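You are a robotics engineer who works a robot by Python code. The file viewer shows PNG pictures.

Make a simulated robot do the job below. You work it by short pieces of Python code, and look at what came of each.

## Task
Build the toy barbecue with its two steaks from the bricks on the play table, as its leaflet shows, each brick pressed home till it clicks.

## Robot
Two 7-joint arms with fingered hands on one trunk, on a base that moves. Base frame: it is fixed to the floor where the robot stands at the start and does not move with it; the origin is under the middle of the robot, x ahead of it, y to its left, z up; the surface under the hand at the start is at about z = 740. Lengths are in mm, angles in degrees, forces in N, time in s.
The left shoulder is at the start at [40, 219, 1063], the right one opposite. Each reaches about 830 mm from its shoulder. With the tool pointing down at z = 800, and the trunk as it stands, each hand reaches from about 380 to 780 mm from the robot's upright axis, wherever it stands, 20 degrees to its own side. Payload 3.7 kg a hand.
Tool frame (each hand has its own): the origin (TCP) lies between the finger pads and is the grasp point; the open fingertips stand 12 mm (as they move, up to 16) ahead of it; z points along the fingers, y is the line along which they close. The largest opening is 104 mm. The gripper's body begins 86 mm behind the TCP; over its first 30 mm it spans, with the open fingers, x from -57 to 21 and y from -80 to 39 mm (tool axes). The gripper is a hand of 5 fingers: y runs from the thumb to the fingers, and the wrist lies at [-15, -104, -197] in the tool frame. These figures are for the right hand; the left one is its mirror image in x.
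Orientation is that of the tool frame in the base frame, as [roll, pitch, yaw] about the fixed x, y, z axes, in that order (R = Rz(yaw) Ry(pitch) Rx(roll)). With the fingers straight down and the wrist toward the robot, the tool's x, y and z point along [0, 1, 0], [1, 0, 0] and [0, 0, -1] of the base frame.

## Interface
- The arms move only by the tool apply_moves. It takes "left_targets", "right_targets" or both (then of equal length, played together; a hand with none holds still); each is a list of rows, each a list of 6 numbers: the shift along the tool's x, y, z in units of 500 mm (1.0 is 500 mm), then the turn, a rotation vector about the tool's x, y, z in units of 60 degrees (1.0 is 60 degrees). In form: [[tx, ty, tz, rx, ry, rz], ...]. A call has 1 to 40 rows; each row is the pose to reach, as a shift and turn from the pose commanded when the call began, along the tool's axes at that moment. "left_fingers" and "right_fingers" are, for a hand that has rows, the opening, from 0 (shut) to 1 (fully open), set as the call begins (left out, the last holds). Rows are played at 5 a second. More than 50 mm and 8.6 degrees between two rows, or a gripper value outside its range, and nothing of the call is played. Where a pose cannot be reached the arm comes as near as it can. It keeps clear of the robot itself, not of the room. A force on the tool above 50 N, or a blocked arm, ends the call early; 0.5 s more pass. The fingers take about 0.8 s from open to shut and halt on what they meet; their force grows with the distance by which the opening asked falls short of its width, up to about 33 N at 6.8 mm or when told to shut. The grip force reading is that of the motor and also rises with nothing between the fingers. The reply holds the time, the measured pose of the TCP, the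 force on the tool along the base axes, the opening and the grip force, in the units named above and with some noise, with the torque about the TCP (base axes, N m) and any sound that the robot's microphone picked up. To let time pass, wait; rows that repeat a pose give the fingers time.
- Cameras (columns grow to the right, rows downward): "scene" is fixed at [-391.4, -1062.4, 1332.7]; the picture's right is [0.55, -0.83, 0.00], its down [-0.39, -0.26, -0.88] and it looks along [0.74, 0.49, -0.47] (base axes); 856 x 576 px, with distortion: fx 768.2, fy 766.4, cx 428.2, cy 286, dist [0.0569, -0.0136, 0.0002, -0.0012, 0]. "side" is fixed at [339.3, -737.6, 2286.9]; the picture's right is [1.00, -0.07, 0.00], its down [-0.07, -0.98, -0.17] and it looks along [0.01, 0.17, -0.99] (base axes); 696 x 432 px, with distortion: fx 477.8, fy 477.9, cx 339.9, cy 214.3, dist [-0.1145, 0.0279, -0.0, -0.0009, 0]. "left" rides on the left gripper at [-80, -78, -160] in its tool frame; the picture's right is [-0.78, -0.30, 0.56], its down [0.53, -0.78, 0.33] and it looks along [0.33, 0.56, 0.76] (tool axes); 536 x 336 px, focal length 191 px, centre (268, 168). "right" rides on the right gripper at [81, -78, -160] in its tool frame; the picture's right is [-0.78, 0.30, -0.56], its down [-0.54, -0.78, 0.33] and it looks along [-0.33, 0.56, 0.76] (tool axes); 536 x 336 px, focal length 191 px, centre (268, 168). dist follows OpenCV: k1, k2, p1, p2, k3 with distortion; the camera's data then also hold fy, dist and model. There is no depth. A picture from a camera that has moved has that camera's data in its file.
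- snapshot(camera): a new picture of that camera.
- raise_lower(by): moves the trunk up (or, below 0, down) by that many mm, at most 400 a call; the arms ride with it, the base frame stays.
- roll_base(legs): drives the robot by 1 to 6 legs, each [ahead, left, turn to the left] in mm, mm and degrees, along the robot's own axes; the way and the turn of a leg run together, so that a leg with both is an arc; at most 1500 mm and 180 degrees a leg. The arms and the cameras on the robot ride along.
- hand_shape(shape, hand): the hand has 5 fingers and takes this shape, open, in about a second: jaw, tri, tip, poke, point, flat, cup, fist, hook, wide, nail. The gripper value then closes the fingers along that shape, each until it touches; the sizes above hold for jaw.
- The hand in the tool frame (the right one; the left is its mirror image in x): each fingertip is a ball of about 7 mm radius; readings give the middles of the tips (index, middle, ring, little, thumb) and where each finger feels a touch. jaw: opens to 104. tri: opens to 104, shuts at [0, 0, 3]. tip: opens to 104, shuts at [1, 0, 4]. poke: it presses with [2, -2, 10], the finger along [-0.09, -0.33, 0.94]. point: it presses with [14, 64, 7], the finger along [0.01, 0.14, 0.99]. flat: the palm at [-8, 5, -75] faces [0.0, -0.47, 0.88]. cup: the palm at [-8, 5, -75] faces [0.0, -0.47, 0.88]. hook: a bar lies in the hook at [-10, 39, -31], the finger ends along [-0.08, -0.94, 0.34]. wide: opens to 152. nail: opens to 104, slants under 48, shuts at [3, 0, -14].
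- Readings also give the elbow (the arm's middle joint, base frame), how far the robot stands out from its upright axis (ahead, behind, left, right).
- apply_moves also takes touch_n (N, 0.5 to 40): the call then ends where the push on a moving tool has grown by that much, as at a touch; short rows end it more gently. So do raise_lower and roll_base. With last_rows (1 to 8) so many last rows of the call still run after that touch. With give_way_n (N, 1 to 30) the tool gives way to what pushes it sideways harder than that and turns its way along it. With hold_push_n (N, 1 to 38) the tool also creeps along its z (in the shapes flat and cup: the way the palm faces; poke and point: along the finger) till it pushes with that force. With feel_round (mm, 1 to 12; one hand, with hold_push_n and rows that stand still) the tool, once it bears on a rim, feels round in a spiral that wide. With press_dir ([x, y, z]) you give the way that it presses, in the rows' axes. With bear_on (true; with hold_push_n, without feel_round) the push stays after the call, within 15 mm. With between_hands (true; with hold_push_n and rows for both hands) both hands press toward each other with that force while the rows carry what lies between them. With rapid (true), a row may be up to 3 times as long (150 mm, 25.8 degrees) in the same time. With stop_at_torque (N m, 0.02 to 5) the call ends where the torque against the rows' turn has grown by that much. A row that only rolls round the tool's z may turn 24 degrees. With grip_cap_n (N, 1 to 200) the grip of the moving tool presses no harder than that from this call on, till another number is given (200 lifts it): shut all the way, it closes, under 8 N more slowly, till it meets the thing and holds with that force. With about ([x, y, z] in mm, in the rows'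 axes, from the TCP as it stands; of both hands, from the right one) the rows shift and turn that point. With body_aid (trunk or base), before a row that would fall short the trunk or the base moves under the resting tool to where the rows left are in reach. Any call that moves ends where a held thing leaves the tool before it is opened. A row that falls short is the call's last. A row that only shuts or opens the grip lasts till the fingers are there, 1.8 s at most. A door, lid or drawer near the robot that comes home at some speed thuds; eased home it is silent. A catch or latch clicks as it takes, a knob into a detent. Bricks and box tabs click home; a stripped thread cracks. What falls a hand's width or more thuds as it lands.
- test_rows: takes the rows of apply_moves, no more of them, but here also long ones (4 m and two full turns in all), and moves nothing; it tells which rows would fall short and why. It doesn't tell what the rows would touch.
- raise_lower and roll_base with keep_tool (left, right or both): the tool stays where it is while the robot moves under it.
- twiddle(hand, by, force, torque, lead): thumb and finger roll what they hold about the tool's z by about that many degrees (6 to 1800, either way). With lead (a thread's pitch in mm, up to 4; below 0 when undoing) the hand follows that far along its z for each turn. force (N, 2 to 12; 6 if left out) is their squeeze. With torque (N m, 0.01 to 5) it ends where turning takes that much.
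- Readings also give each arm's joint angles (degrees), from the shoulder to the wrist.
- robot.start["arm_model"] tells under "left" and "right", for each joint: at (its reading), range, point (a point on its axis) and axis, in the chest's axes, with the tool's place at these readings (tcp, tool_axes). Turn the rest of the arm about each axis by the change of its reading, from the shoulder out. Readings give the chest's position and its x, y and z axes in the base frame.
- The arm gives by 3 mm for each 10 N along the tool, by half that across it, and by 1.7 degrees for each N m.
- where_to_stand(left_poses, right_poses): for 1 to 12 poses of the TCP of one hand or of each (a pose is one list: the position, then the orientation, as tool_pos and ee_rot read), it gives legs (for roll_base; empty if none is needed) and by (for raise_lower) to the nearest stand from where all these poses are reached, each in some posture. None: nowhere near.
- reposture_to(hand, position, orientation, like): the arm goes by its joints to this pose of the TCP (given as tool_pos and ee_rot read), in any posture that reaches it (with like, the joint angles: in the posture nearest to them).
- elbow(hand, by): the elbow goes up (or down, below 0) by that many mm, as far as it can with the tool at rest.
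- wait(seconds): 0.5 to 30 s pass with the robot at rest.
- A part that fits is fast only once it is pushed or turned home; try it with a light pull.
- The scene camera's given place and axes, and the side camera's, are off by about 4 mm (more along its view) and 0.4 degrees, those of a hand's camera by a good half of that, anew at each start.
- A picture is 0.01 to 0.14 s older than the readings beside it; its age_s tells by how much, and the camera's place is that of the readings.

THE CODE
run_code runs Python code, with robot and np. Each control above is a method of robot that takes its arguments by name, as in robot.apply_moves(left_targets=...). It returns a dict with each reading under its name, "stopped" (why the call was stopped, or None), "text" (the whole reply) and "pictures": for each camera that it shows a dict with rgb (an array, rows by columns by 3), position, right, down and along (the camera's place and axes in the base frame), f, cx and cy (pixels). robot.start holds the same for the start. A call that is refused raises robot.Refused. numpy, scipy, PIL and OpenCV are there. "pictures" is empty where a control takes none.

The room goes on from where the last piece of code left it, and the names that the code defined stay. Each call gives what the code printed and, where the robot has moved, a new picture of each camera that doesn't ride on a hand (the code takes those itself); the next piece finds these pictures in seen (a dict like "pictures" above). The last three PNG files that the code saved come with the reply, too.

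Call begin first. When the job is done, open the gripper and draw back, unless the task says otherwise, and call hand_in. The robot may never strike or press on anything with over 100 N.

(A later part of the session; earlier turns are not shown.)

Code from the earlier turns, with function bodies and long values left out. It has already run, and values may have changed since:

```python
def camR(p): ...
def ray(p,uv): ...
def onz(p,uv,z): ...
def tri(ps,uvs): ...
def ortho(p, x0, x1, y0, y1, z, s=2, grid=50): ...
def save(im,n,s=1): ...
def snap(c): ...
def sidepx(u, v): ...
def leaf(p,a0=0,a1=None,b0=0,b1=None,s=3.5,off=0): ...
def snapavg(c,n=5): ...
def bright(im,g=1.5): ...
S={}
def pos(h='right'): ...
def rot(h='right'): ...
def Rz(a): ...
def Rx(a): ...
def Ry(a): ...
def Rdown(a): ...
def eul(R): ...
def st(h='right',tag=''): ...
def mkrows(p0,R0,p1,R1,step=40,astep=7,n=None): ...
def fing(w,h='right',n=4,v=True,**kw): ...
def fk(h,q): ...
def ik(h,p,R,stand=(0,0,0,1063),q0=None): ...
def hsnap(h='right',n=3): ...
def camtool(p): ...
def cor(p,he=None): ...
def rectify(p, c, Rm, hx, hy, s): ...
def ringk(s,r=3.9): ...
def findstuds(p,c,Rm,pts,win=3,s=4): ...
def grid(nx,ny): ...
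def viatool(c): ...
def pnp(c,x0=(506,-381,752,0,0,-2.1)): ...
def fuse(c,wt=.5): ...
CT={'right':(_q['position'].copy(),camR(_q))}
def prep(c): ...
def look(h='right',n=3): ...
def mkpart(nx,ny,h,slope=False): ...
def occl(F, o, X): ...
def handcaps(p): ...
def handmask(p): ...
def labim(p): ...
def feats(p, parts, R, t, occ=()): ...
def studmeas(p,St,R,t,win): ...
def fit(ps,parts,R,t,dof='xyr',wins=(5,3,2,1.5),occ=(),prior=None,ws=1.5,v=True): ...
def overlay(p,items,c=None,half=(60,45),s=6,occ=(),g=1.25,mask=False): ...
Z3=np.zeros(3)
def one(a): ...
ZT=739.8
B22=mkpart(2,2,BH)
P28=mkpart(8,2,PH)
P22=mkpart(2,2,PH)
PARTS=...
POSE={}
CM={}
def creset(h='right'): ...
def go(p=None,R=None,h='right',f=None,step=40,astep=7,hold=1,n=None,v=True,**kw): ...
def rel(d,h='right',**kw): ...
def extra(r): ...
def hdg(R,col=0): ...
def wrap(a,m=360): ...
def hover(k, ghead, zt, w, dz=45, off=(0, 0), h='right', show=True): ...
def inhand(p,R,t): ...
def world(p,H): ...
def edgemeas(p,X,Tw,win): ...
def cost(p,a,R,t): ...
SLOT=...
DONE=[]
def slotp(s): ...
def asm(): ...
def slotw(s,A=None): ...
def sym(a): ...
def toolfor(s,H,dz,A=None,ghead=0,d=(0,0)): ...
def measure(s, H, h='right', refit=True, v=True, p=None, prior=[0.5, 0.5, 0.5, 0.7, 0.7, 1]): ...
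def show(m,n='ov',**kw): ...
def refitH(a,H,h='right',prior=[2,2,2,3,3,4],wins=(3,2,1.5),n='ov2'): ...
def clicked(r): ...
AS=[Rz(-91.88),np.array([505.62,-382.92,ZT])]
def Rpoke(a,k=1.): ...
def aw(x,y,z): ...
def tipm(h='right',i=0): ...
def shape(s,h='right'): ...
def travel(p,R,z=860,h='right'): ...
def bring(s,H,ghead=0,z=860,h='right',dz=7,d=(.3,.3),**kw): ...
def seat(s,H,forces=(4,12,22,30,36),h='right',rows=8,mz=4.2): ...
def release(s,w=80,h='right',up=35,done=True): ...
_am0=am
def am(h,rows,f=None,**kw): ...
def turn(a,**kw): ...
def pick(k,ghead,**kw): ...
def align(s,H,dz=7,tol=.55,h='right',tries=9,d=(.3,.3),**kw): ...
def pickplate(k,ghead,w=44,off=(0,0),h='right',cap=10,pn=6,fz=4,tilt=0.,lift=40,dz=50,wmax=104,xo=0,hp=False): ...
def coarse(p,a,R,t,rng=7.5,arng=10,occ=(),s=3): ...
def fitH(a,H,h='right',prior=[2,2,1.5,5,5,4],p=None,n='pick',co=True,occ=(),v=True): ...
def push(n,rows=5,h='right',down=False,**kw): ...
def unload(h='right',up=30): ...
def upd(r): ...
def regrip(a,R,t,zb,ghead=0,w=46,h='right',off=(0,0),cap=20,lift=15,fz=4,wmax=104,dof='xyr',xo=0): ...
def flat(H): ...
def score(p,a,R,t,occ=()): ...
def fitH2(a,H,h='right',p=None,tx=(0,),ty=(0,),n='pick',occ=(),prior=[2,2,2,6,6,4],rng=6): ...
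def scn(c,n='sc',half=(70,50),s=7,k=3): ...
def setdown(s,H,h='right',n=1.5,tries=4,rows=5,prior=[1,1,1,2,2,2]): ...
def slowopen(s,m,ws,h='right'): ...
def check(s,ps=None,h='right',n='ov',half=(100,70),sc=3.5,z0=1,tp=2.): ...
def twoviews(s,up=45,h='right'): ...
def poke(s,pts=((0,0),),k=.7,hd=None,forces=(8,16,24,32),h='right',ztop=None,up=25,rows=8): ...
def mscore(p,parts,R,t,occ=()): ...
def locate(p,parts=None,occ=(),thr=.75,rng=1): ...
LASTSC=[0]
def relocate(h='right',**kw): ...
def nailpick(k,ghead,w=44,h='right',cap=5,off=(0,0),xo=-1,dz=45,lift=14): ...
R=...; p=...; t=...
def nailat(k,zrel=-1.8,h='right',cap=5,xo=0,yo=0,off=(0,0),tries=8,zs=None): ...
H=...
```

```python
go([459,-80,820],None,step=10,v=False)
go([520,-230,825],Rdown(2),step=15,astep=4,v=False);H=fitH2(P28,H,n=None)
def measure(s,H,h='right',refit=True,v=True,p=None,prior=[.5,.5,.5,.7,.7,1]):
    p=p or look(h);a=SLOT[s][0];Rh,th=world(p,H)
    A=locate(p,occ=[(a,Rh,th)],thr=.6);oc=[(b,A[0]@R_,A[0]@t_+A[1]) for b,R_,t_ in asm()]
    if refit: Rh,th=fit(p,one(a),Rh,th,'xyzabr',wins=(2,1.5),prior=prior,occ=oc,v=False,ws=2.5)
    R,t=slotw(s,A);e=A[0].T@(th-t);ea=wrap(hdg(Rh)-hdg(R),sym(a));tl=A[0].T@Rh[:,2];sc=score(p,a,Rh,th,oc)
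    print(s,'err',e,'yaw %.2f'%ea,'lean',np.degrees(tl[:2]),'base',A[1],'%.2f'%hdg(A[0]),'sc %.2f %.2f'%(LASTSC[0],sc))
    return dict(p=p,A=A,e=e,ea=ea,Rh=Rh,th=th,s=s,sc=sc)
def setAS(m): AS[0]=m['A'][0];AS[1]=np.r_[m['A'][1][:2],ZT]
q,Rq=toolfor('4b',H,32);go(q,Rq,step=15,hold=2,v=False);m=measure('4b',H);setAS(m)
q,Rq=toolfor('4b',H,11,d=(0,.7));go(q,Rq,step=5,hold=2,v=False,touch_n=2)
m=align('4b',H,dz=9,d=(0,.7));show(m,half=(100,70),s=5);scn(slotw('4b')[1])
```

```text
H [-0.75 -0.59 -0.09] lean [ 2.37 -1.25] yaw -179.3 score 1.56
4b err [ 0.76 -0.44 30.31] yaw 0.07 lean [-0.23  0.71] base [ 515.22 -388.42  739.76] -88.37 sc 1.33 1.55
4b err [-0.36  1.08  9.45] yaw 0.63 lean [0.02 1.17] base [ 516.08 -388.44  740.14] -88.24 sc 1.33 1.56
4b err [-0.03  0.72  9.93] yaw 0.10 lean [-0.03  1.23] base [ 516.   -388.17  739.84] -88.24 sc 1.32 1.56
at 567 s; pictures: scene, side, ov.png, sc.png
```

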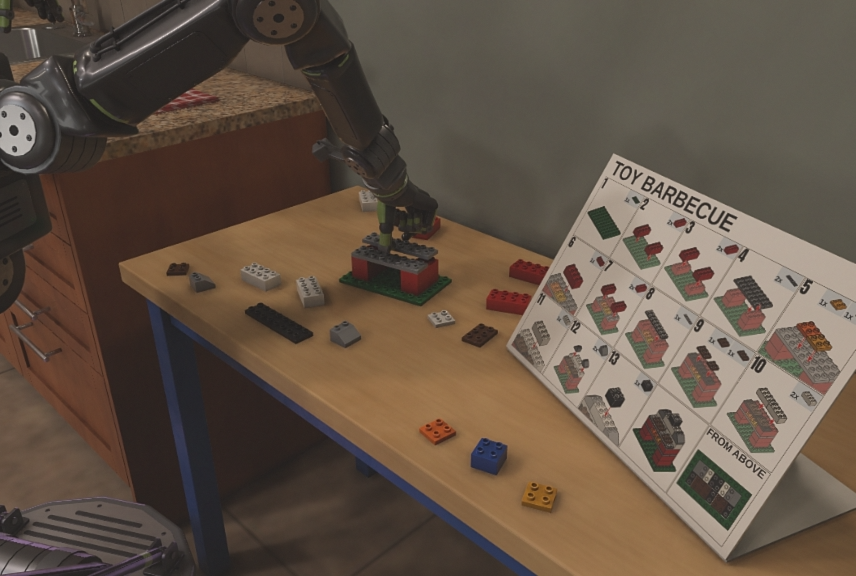

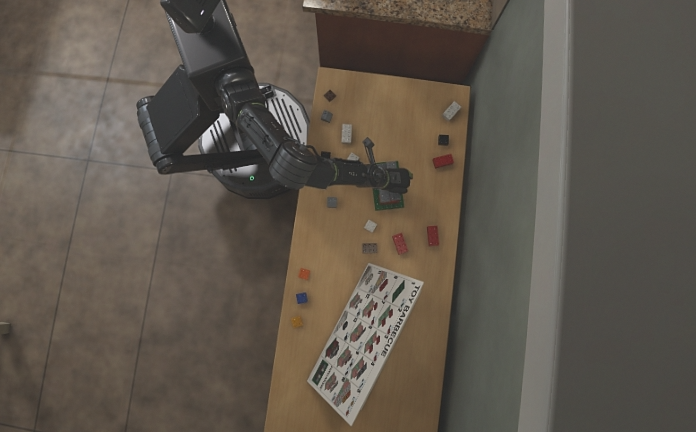

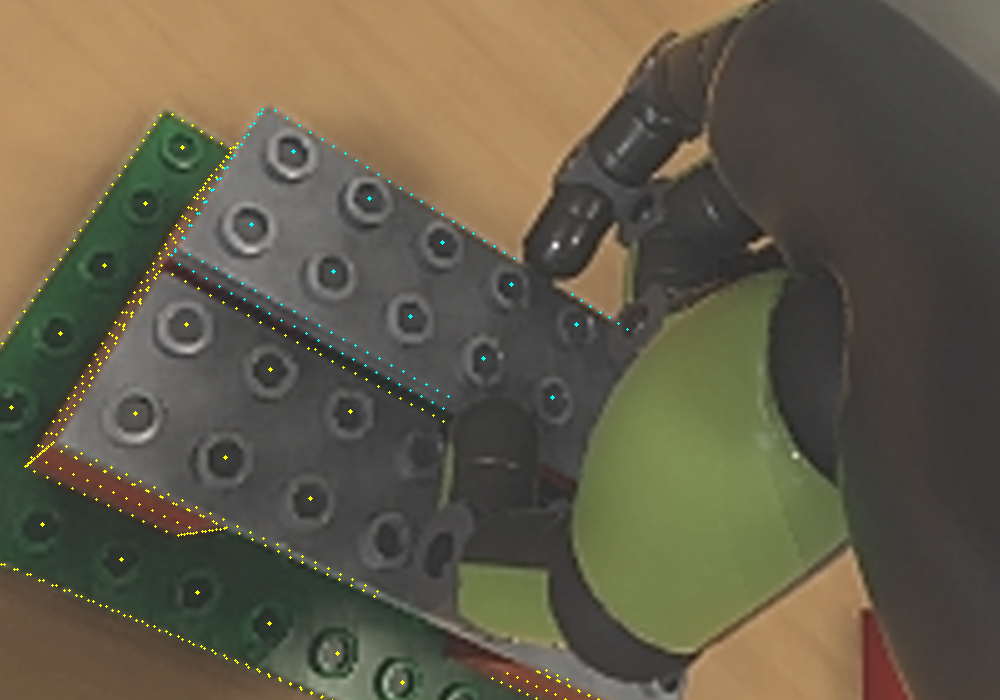

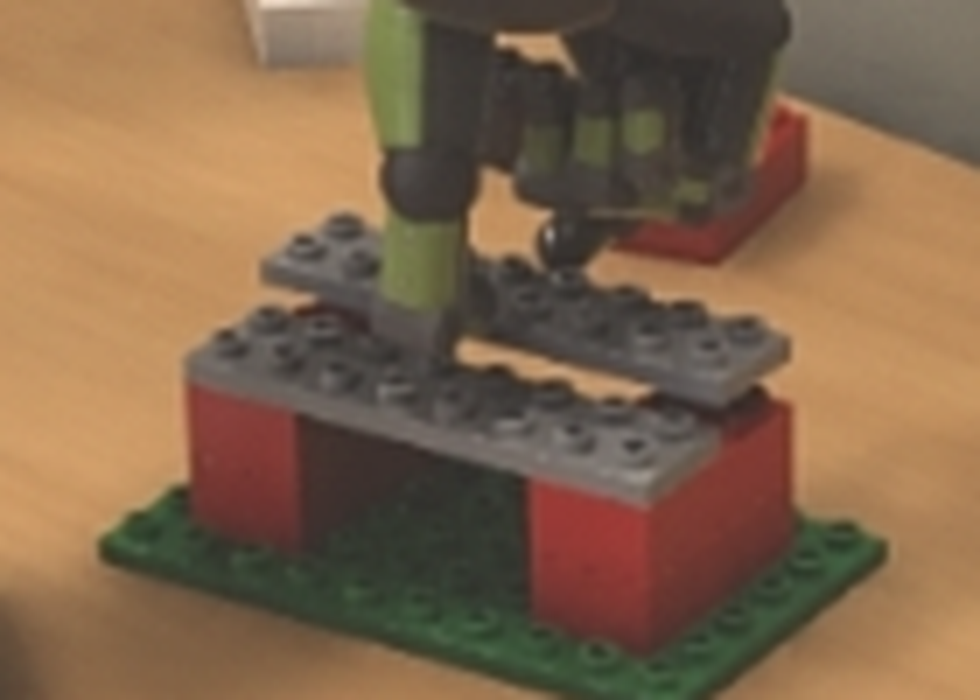

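```python
m=setdown('4b',H,n=1.3,tries=6);print(S['right_wrist_torque'])
```

```text
push1.3 t568.4 r [532.2, -386.5, 791.1] hd2.2 [-178.7, -2.3] F [0.24, -0.24, -0.05] w 24.9 g 5.3  ['right_touch: [[-1.7, 15.1, -7.2], -, -, -, [-1.7, -16.3, -6.7]]']
4b err [-0.28  0.58  7.78] yaw 0.22 lean [0.16 1.35] base [ 515.51 -387.53  739.14] -88.24 sc 1.33 1.52
push1.3 t569.9 r [532.3, -386.5, 789.8] hd2.2 [-178.7, -2.3] F [-0.01, -0.27, -0.17] w 24.9 g 5.3  ['right_touch: [[-2.0, 14.5, -7.3], -, -, -, [-1.4, -16.8, -6.8]]']
4b err [-0.86  0.18  5.29] yaw 0.19 lean [0.28 1.63] base [ 515.6  -388.3   740.36] -88.25 sc 1.35 1.43
push1.3 t571.1 r [532.6, -385.7, 787.7] hd2.2 [-178.6, -2.3] F [0.17, 0.18, 0.56] w 25.0 g 4.9  ['right_touch: [[-2.1, 15.0, -7.0], -, -, -, [-1.4, -17.6, -6.7]]']
4b err [-0.64  0.62  3.29] yaw 0.25 lean [-0.01  1.71] base [ 515.54 -388.12  739.96] -88.27 sc 1.37 1.51
push1.3 t572.3 r [532.6, -385.7, 787.6] hd2.2 [-178.6, -2.3] F [0.26, 0.29, 1.18] w 25.0 g 5.5  ['right_touch: [[-2.5, 14.3, -6.8], -, -, -, [-1.5, -17.7, -6.7]]']
4b err [-0.62  0.53  3.3 ] yaw 0.24 lean [0.01 1.84] base [ 515.6  -388.09  739.88] -88.26 sc 1.38 1.50
[-0.02, 0.03, 0.0]
at 572 s; pictures: scene, side, ov.png
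```

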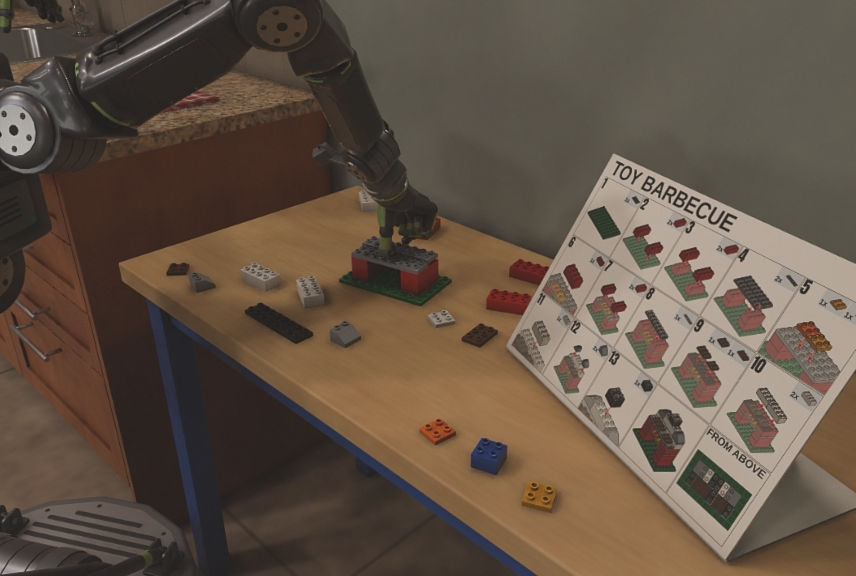

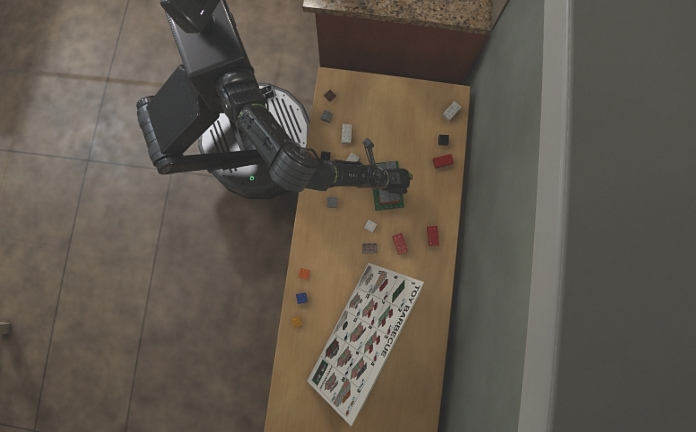

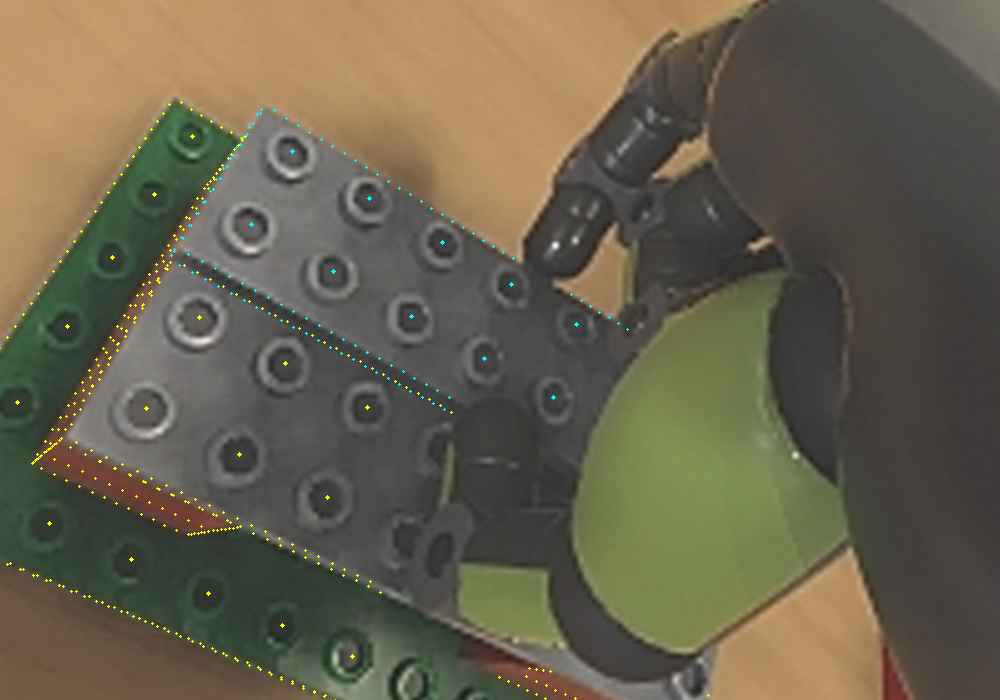

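```python
setAS(m);m=slowopen('4b',m,(29,33,36.5));st()
creset();rel((0,0,6),step=1.5,hold=1,v=False);m=measure('4b',inhand(look(),m['Rh'],m['th']),prior=[2,2,1,2,2,2])
rel((0,0,25),step=6,v=False)
c=check('4b',twoviews('4b'),z0=3.3)
```

```text
4b err [0.38 0.72 2.43] yaw -0.09 lean [-0.23 -0.08] base [ 515.54 -387.97  739.91] -88.26 sc 1.36 1.72
4b err [0.46 0.5  2.91] yaw -0.31 lean [-0.76 -0.18] base [ 515.57 -387.98  739.99] -88.27 sc 1.39 1.67
4b err [0.36 0.68 2.64] yaw -0.04 lean [-0.29 -0.06] base [ 515.54 -387.99  739.93] -88.26 sc 1.34 1.65
 t574.5 r [532.5, -385.8, 787.4] hd2.2 [-178.6, -2.3] F [0.23, 0.05, 1.23] w 37.8 g 0.1  ['right_touch: [-, -, -, -, [3.0, -23.8, -7.0]]']
4b err [0.46 0.88 2.22] yaw -0.07 lean [-0.39 -0.38] base [ 514.94 -388.4   740.15] -88.29 sc 1.40 1.42
check 4b err [ 0.12 -0.02  3.82] yaw -0.05 lean [ 0.02 -0.15] base [ 516.4  -388.08  739.8 ] -88.30 moved 0.8 score [1.6  1.83]
at 581 s; pictures: scene, side, ov.png
```

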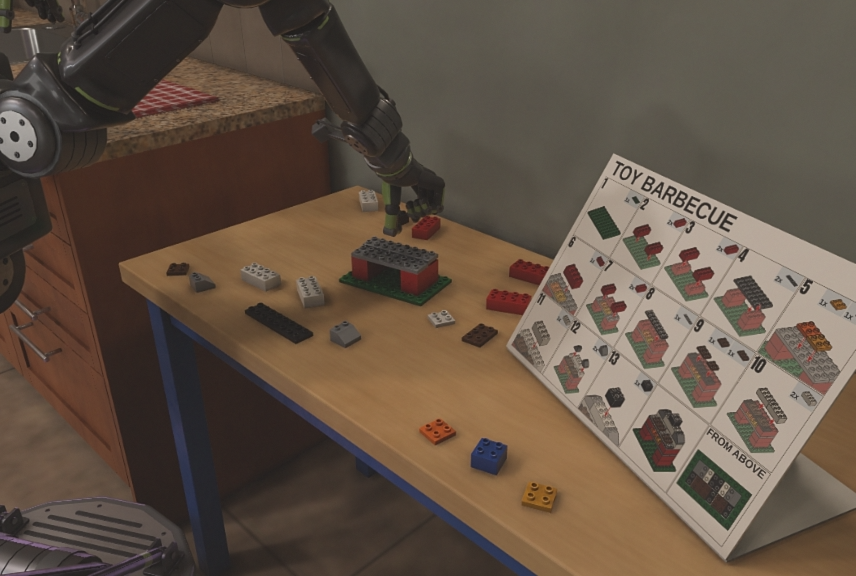

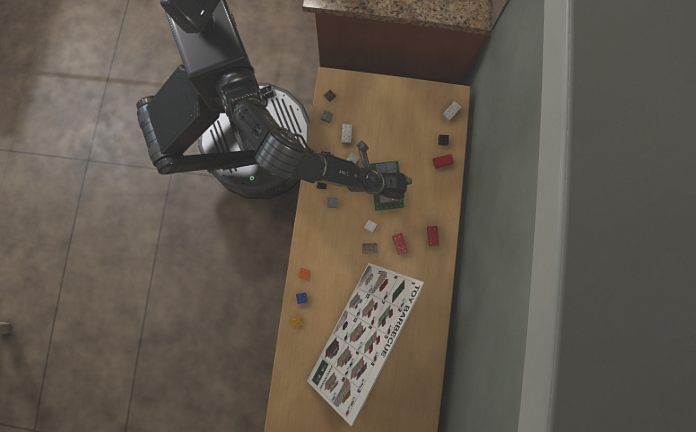

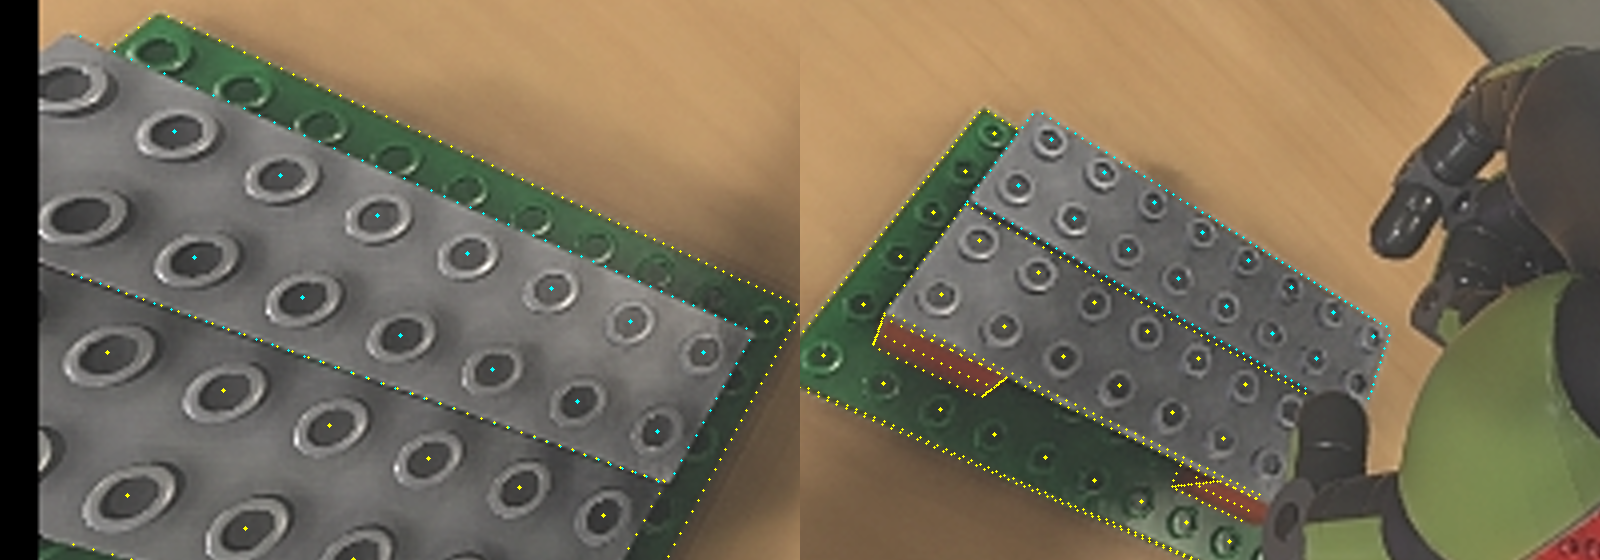

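```python
shape('poke')
ok=poke('4b',[(0,0),(-48,0),(48,0)],k=1.0);print(ok)
relocate(occ=[(P28,*slotw('4b'))])
c=check('4b',twoviews('4b'),z0=0.5)
```

```text
push3 t587.7 r [527.9, -390.3, 804.2] hd0.6 [160.5, -5.2] F [0.19, -0.2, 1.02] w 0.0 g 0.1  ['right_touch: [[2.7, -2.4, 5.4], -, -, -, -]']
  tip [ 0.58 -2.83  3.49]
push8 t589.5 r [528.6, -390.7, 801.8] hd0.5 [160.4, -5.3] F [0.59, -0.19, 6.52] w 0.0 g 0.0  ['right_touch: [[2.2, 2.3, 8.3], -, -, -, -]']
  tip [ 1.   -2.14  1.1 ]
push16 t591.6 r [528.3, -390.9, 801.4] hd0.6 [159.9, -5.2] F [-0.33, -0.37, 14.56] w 0.0 g 0.1  ['right_touch: [[1.1, 1.7, 8.2], -, -, -, -]']
  tip [ 1.19 -2.42  0.71]
   >> 593.7 heard: click
push24 t593.7 r [526.7, -389.7, 798.0] hd0.6 [159.4, -5.2] F [-2.85, -0.05, 21.56] w 0.0 g 0.1  ['right_touch: [[0.8, 4.9, 8.9], -, -, -, -]', 'heard: click']
  tip [-0.88 -2.86 -2.72]
True
model [ 516.33 -388.51  740.82] -88.10 score 1.23
check 4b err [ 0.1   0.11 -0.39] yaw 0.04 lean [ 0.08 -1.89] base [ 516.52 -389.06  739.8 ] -88.14 moved 0.6 score [1.61 1.37]
at 603 s; pictures: scene, side, ov.png
```

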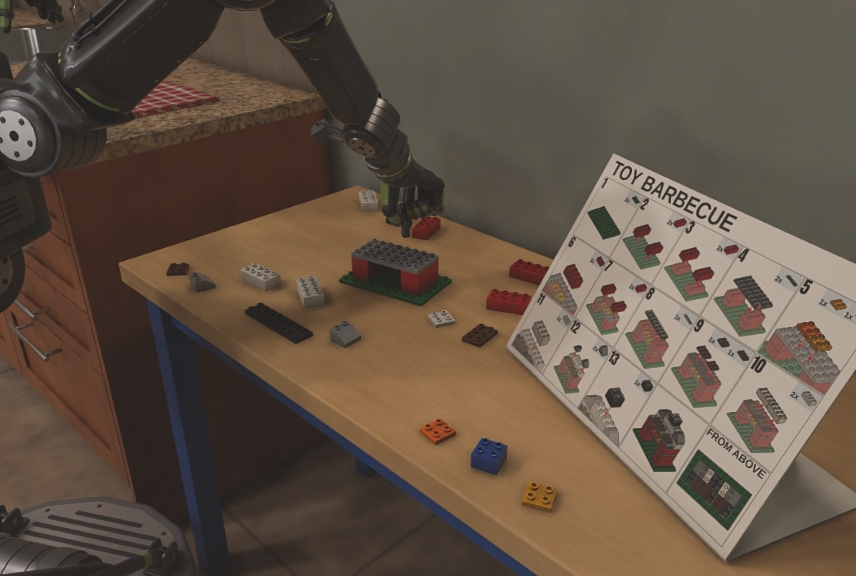

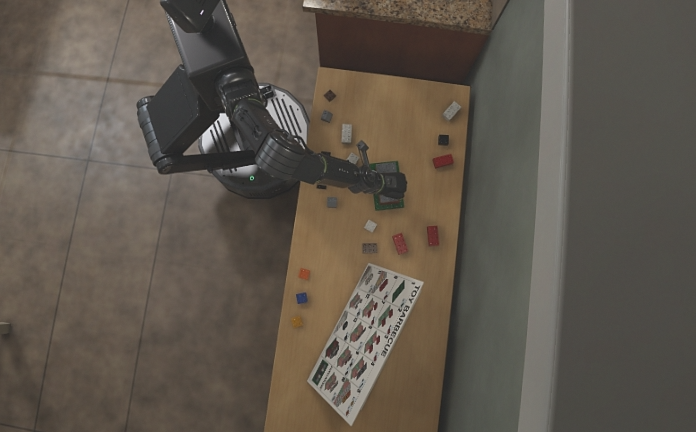

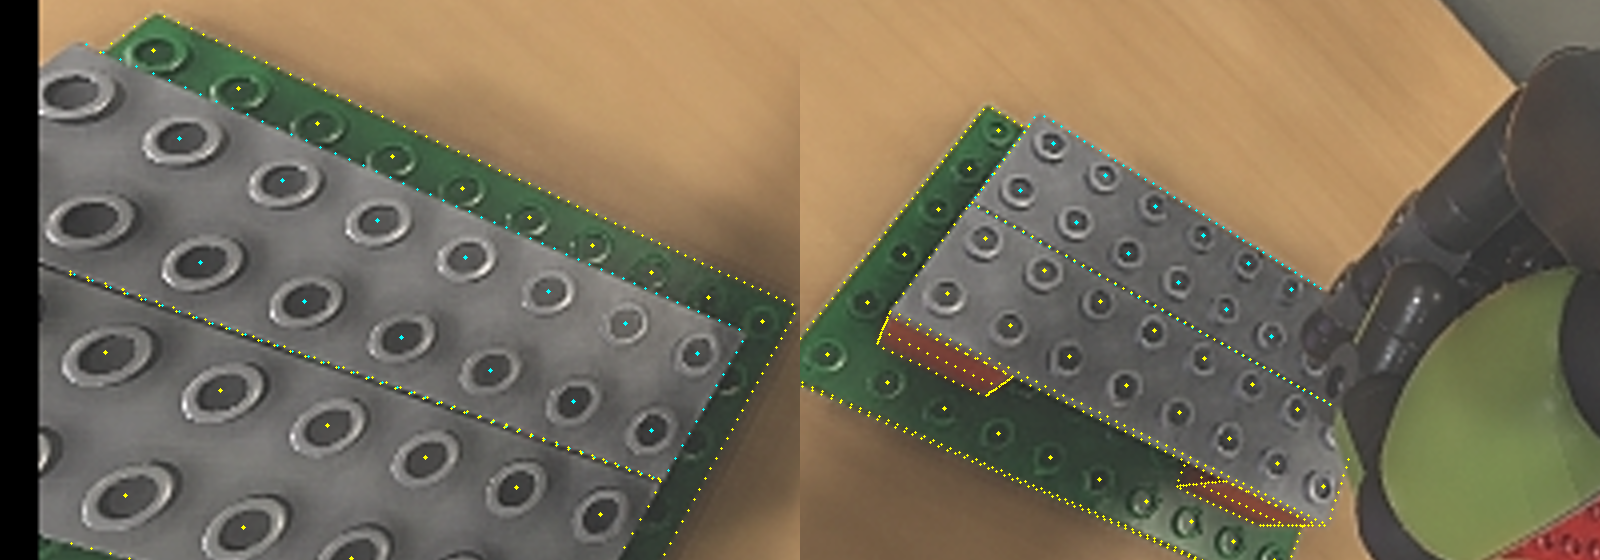

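```python
DONE.append('4b')
go((480,-380,880),Rdown(0),v=False);shape('nail');fing(44,v=False)
turn(-18)
go((270,-640,860),Rdown(-20),hold=2,v=False);p1=look();print(S['right_elbow'],S['right_joint angles'])
go((225,-800,860),Rdown(-30),hold=2,v=False);p2=look();print(S['right_elbow'],S['right_joint angles'])
PARTS.update({'S':(P22,227,-660,-15),'T':(P22,192,-812,10),'U':(B22,213,-737,5)})
save(np.hstack([ortho(p,140,320,-870,-610,751,3,20) for p in(p1,p2)]),'o1')
```

```text
[3.4, -2.1, -0.9] None []
 t609.0 r [333.9, -513.1, 880.4] hd-18.4 [-180.0, 0.1] F [-0.2, 0.6, 0.0] w 44.1 g 0.1  
[33.7, -465.4, 1269.8] [2.7, 133.0, -64.3, 101.8, 35.2, 15.9, 91.2]
[63.5, -508.2, 1197.1] [-10.2, 118.1, -69.2, 60.5, 33.9, 38.5, 104.0]
at 612 s; pictures: scene, side, o1.png
```

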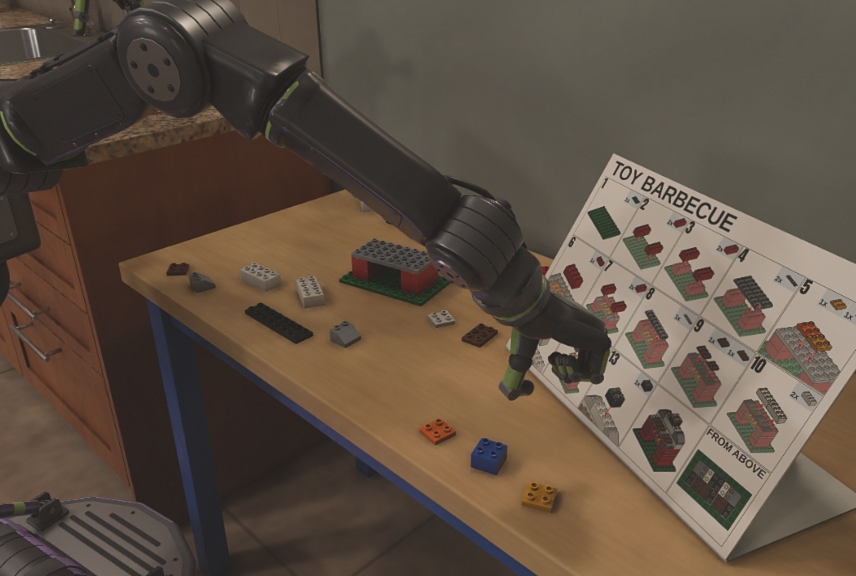

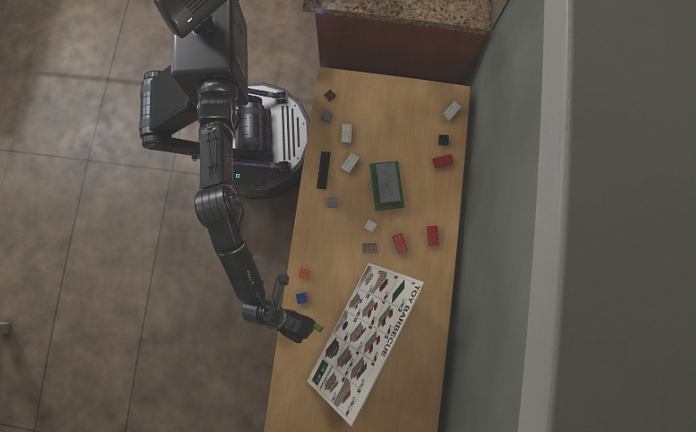

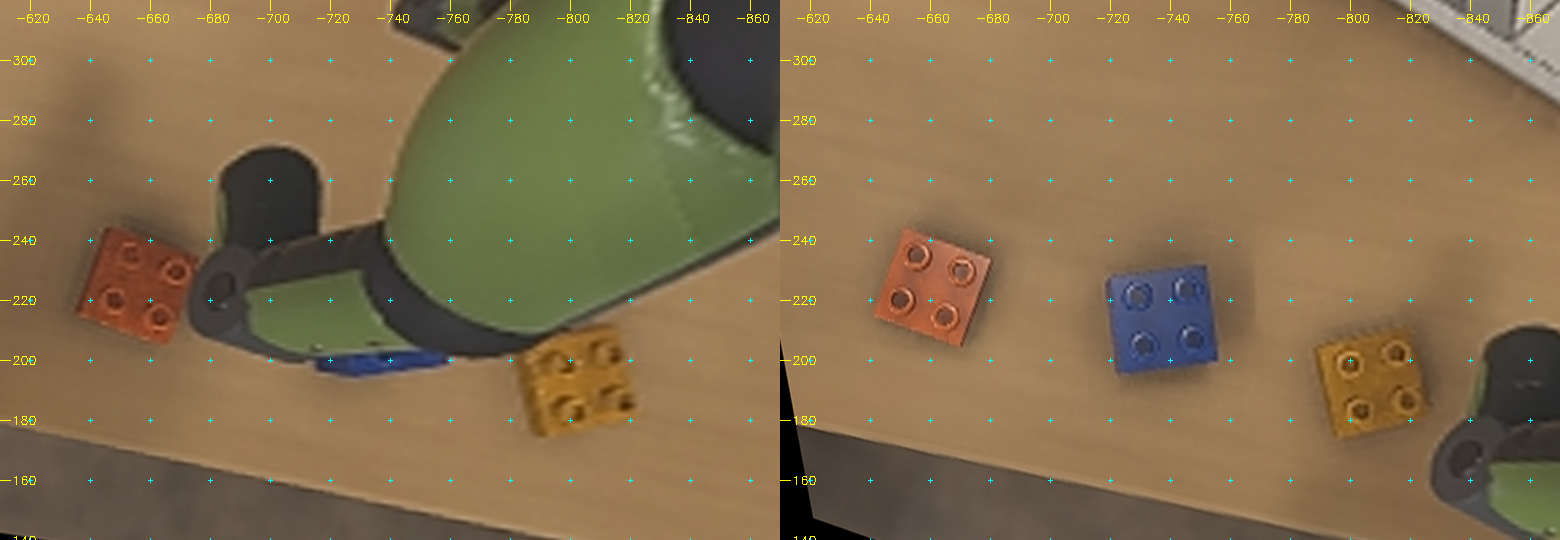

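```python
for k,(x,y,a) in {'S':(225,-662,-19),'T':(193,-809,13)}.items(): POSE[k]=fit(p2,one(P22),Rz(a),[x,y,ZT],'xyr',wins=(4,3,2,1.5))
def nailpick(k,ghead,w=42,h='right',cap=4,off=(0,0),dz=50,zrel=-2.0,lift=16,zs=.6):
    tg,Rg=hover(k,ghead,ZT+zrel,w,dz=dz,off=off,h=h,show=False)
    go(tg+[0,0,8],Rg,h,step=8,v=False)
    r=go(tg,Rg,h,step=3,touch_n=2,v=False)
    if r['stopped']: raise Exception('touched')
    H=nailat(k,zrel,h,cap,off=off,zs=zs);a=PARTS[k][0]
    creset(h);r=_am0(h,mkrows(Z3,rot(h),[0,0,lift],rot(h),step=1.5));creset(h);st(h)
    if r['stopped'] or h+'_touch' not in r: raise Exception('lost')
    H=fitH2(a,H,h,ty=(-5,0,5),n=None);upd(robot.wait(seconds=2));st(h)
    return fitH2(a,H,h,ty=(-3,0,3))
H=nailpick('S',-19)
```

```text
fit [ 224.94 -659.71  739.8 ] ang [  0.     0.   -19.66] n 64 studs 4 med 0.27 p80 0.70
fit [ 192.37 -809.7   739.8 ] ang [ 0.    0.   12.28] n 78 studs 4 med 0.16 p80 0.42
fit [ 225.17 -659.41  739.8 ] ang [  0.     0.   -20.16] n 146 studs 8 med 0.35 p80 1.20
in hand [-0.94 -0.32 -3.01] tcp z 736.6
in hand [-1.33  0.73 -1.43] tcp z 736.0
in hand [-0.49  0.3  -1.57] tcp z 736.1
 t621.0 r [224.6, -661.0, 737.6] hd-20.1 [179.8, -0.2] F [0.05, -0.08, 0.47] w 25.9 g 4.4  ['right_touch: [[-1.7, 10.3, -7.0], -, -, -, [-2.5, -21.9, -6.6]]']
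H [-0.71 -4.82  0.55] lean [1.51 0.5 ] yaw 91.8 score 1.31
 t623.7 r [225.8, -661.5, 754.8] hd-20.1 [179.8, -0.2] F [0.0, 0.4, 0.1] w 25.9 g 3.7  ['right_touch: [[-1.7, 10.3, -8.5], -, -, -, [-1.6, -22.0, -6.7]]']
H [-1.57 -4.06  1.81] lean [ 3.82 -2.27] yaw 89.9 score 1.33
 t625.7 r [225.9, -661.3, 754.7] hd-20.1 [179.7, -0.2] F [0.15, 0.11, -0.11] w 25.9 g 4.4  ['right_touch: [[-1.6, 9.7, -7.1], -, -, -, [-2.4, -22.6, -6.9]]']
H [-1.7  -3.95  1.97] lean [ 3.91 -2.39] yaw 89.9 score 1.32
at 626 s; pictures: scene, side, pick.png
```

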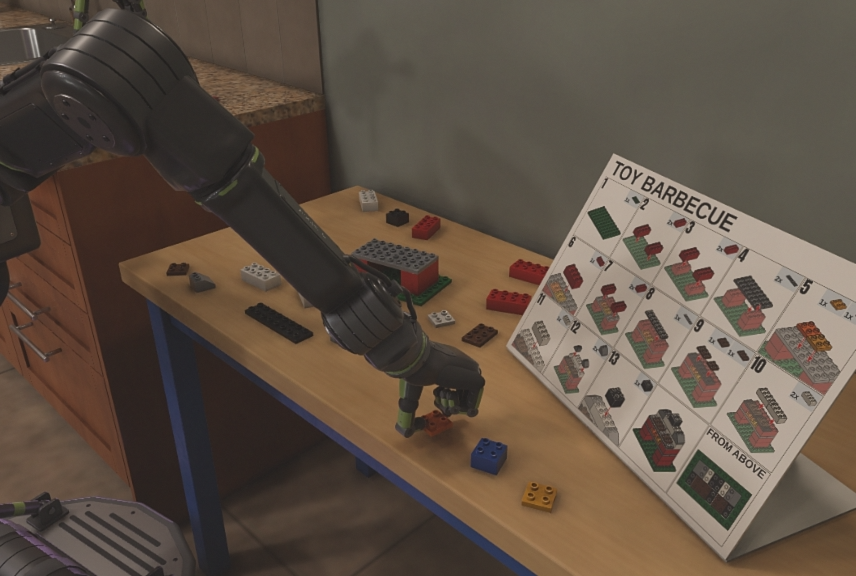

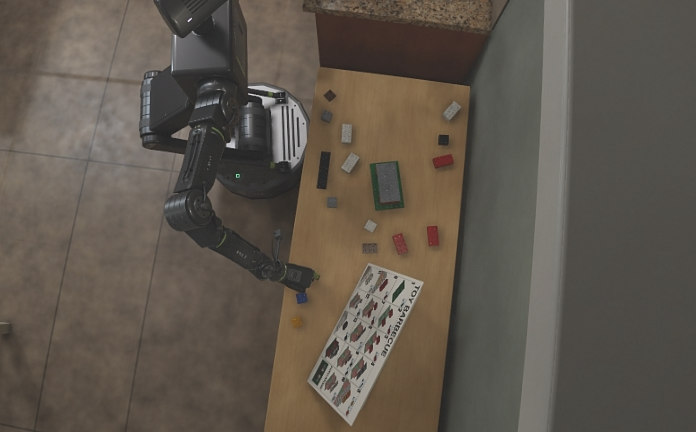

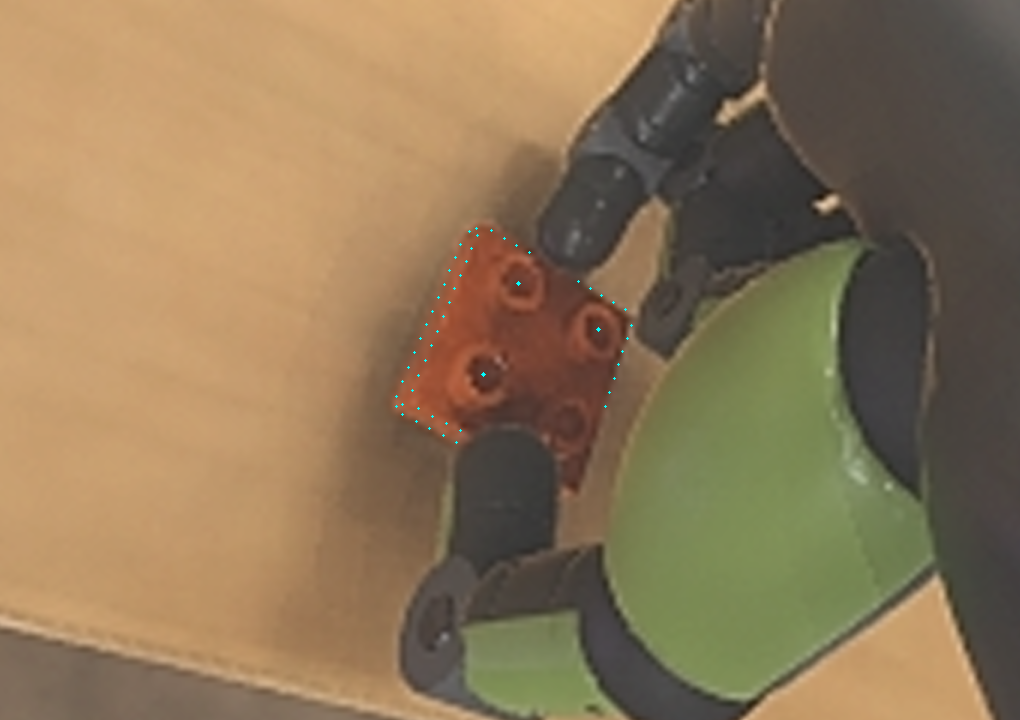

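```python
HDOF=['xyzabr']
def fixH(a,H,z,h='right',n='pick',dof='xyr',p=None):
    p=p or look(h);ct=CT[h][0];d=H[1]+[0,0,-a['h']]-ct;t=H[1]+d*(z-H[1][2])/d[2]
    R,t=world(p,(flat(H)[0] if dof=='xyr' else H[0],t));R,t=coarse(p,a,R,t,rng=3,arng=4)
    R,t=fit(p,one(a),R,t,dof,wins=(2.5,2,1.5,1.5),prior=[2,2,1,2,2,3],ws=2.5,v=False);H=inhand(p,R,t)
    print('H',H[1],'lean',np.degrees(np.arcsin(H[0][:2,2])),'yaw %.1f'%hdg(H[0]),'score %.2f'%score(p,a,R,t))
    if n: save(overlay(p,[(one(a),R,t)],half=(50,40),s=8),n)
    return H
def measure(s,H,h='right',refit=True,v=True,p=None,prior=[.5,.5,.5,.7,.7,1]):
    p=p or look(h);a=SLOT[s][0];Rh,th=world(p,H)
    A=locate(p,occ=[(a,Rh,th)],thr=.6);oc=[(b,A[0]@R_,A[0]@t_+A[1]) for b,R_,t_ in asm()]
    if refit: Rh,th=fit(p,one(a),Rh,th,HDOF[0],wins=(2,1.5),prior=prior,occ=oc,v=False,ws=2.5)
    R,t=slotw(s,A);e=A[0].T@(th-t);ea=wrap(hdg(Rh)-hdg(R),sym(a));tl=A[0].T@Rh[:,2];sc=score(p,a,Rh,th,oc)
    print(s,'err',e,'yaw %.2f'%ea,'lean',np.degrees(tl[:2]),'base',A[1],'%.2f'%hdg(A[0]),'sc %.2f %.2f'%(LASTSC[0],sc))
    return dict(p=p,A=A,e=e,ea=ea,Rh=Rh,th=th,s=s,sc=sc)
def touchmid(h='right',n=5):
    o=[]
    for i in range(n):
        r=upd(robot.wait(seconds=.5));t=[x for x in r[h+'_touch'] if isinstance(x,(list,tuple,np.ndarray))];o.append([t[0],t[-1]])
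    return np.mean(o,0)
print(S['last']['right_touch'])
fixH(P22,H,-1.8,dof='xyabr',n=None);H=fixH(P22,H,-1.8);HDOF[0]='xyr'
def carry(s,H,z=None,h='right',ghead=0,d=(0,0),dz=9,step=20):
    q,Rq=toolfor(s,H,30,ghead=ghead,d=d);z=z or max(q[2],835);c=CM[h]['p']
    go([c[0],c[1],z],None,h,step=12,v=False,hold=0);go([q[0],q[1],z],Rq,h,step=step,astep=4,v=False,hold=0);go(q,Rq,h,step=10,hold=2,v=False)
    if h+'_touch' not in S['last']: raise Exception('lost')
    m=measure(s,H,h);setAS(m)
    q,Rq=toolfor(s,H,dz+2,ghead=ghead,d=d);go(q,Rq,h,step=5,hold=2,v=False,touch_n=2)
    m=align(s,H,dz=dz,d=d,h=h);show(m,half=(100,70),s=5);return m
m=carry('5o',H,dz=7)
```

```text
[[-1.6, 9.7, -7.1], None, None, None, [-2.4, -22.6, -6.9]]
H [ 0.22 -5.98 -1.78] lean [ 3.39 -0.82] yaw 90.3 score 1.15
H [ 0.18 -5.85 -1.8 ] lean [-0.01  0.01] yaw 90.2 score 0.75
!! off by [-1.76  0.16 -5.4 ]
5o err [ 1.28  1.88 32.4 ] yaw -0.39 lean [0.41 0.12] base [ 515.65 -388.63  739.71] -88.13 sc 1.35 0.62
5o err [0.6  0.54 9.66] yaw 0.36 lean [-0.04 -0.13] base [ 516.09 -388.26  739.15] -88.23 sc 1.24 0.98
5o err [-0.57  0.29  7.16] yaw -0.19 lean [ 0.03 -0.01] base [ 515.85 -388.2   739.93] -88.28 sc 1.24 0.94
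at 635 s; pictures: scene, side, pick.png, ov.png
```

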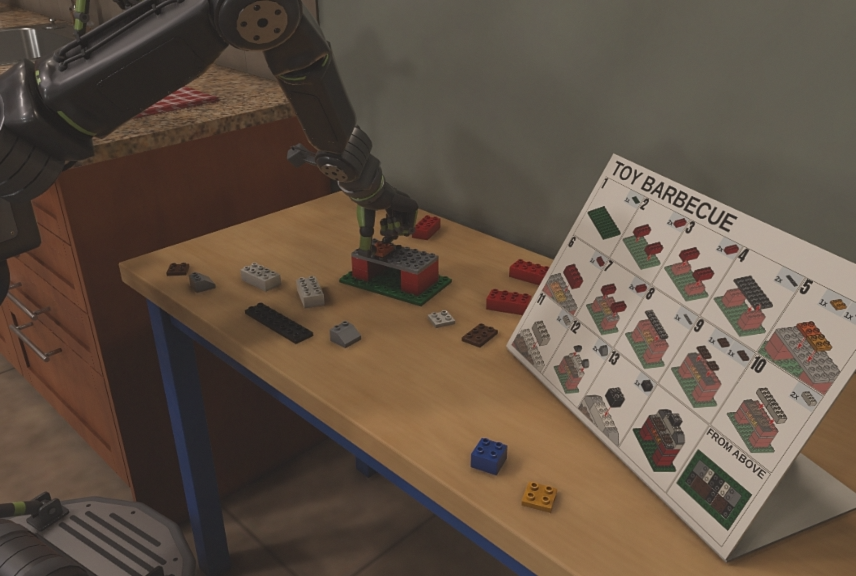

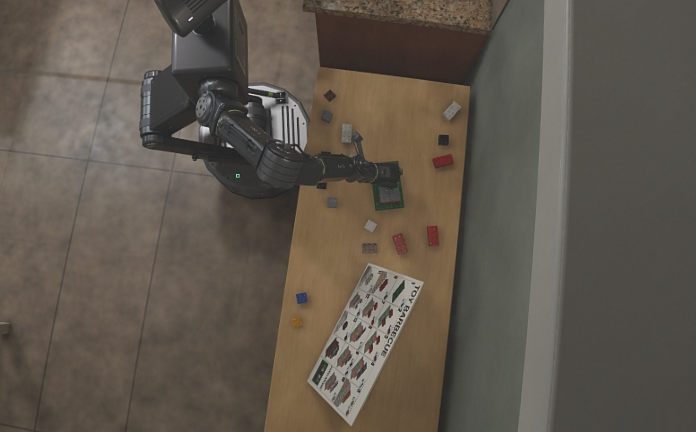

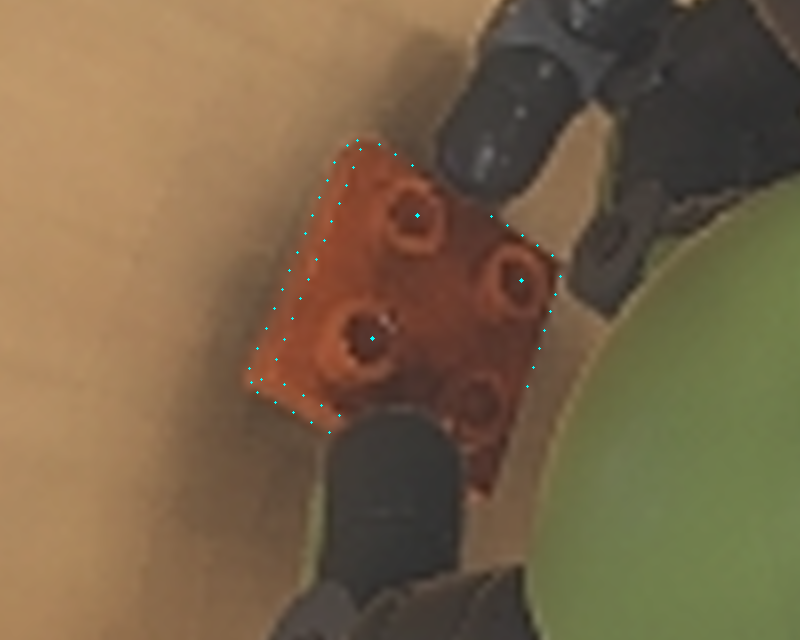

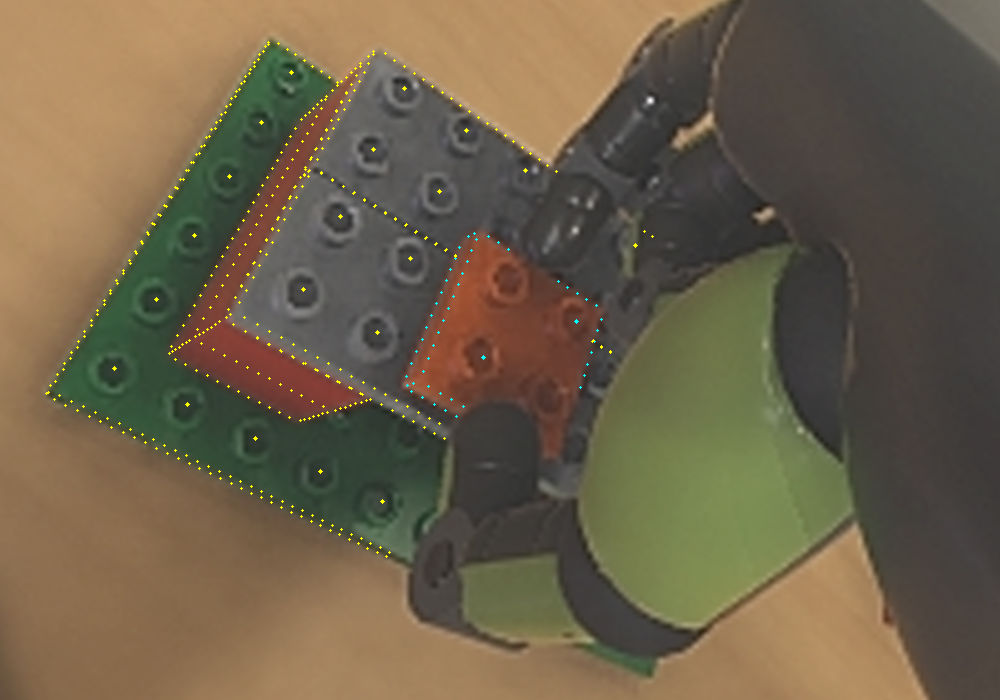

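```python
def putdown(s,H,h='right',ws=(29.5,33,37),n=1.3,zmax=5.5):
    m=setdown(s,H,h,n=n,tries=6);setAS(m)
    if m['e'][2]>zmax or np.abs(m['e'][:2]).max()>2: raise Exception('not down / off')
    m=slowopen(s,m,ws,h);st(h)
    creset(h);rel((0,0,7),h,step=1.5,hold=0,v=False);rel((0,0,22),h,step=6,v=False)
    return check(s,twoviews(s,h=h),h,z0=3.5)
c=putdown('5o',H)
```

```text
push1.3 t636.7 r [505.4, -372.0, 795.5] hd1.8 [180.0, 0.0] F [-0.07, 0.1, 0.23] w 25.9 g 4.2  ['right_touch: [[-1.9, 10.7, -7.6], -, -, -, [-1.9, -21.7, -7.1]]']
5o err [-0.86  0.2   4.74] yaw -0.36 lean [-0.01 -0.02] base [ 516.06 -388.55  740.47] -88.21 sc 1.31 0.96
push1.3 t637.9 r [505.6, -371.9, 792.7] hd1.8 [180.0, 0.0] F [-0.22, -0.39, 0.71] w 25.8 g 4.2  ['right_touch: [[-1.8, 9.8, -7.9], -, -, -, [-2.0, -22.4, -7.9]]']
5o err [-0.31  0.01  3.63] yaw -0.69 lean [0.04 0.02] base [ 515.99 -388.04  739.36] -88.30 sc 1.22 0.92
  searched: score 1.23 [ 520.17 -387.36  739.88]
5o err [ 0.76 -1.59  3.11] yaw 2.42 lean [0.04 0.02] base [ 520.17 -387.36  739.88] -89.33 sc 1.23 0.34
  searched: score 1.29 [ 521.82 -387.13  739.86]
5o err [ 0.54 -6.3   3.14] yaw -2.62 lean [0.04 0.02] base [ 521.82 -387.13  739.86] -89.82 sc 1.29 0.37
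  searched: score 1.26 [ 521.86 -387.17  739.78]
5o err [-0.21 -6.41  3.21] yaw -3.07 lean [0.04 0.02] base [ 521.86 -387.17  739.78] -89.82 sc 1.26 0.27
 t640.4 r [506.3, -371.4, 792.9] hd1.8 [180.0, 0.0] F [0.31, 0.01, -0.2] w 36.5 g 0.1  
check 5o err [0.07 4.43 3.63] yaw 0.20 lean [-3.11  0.23] base [ 519.23 -386.91  739.8 ] -89.65 moved 3.4 score [1.54 0.35]
at 648 s; pictures: scene, side, ov.png
```

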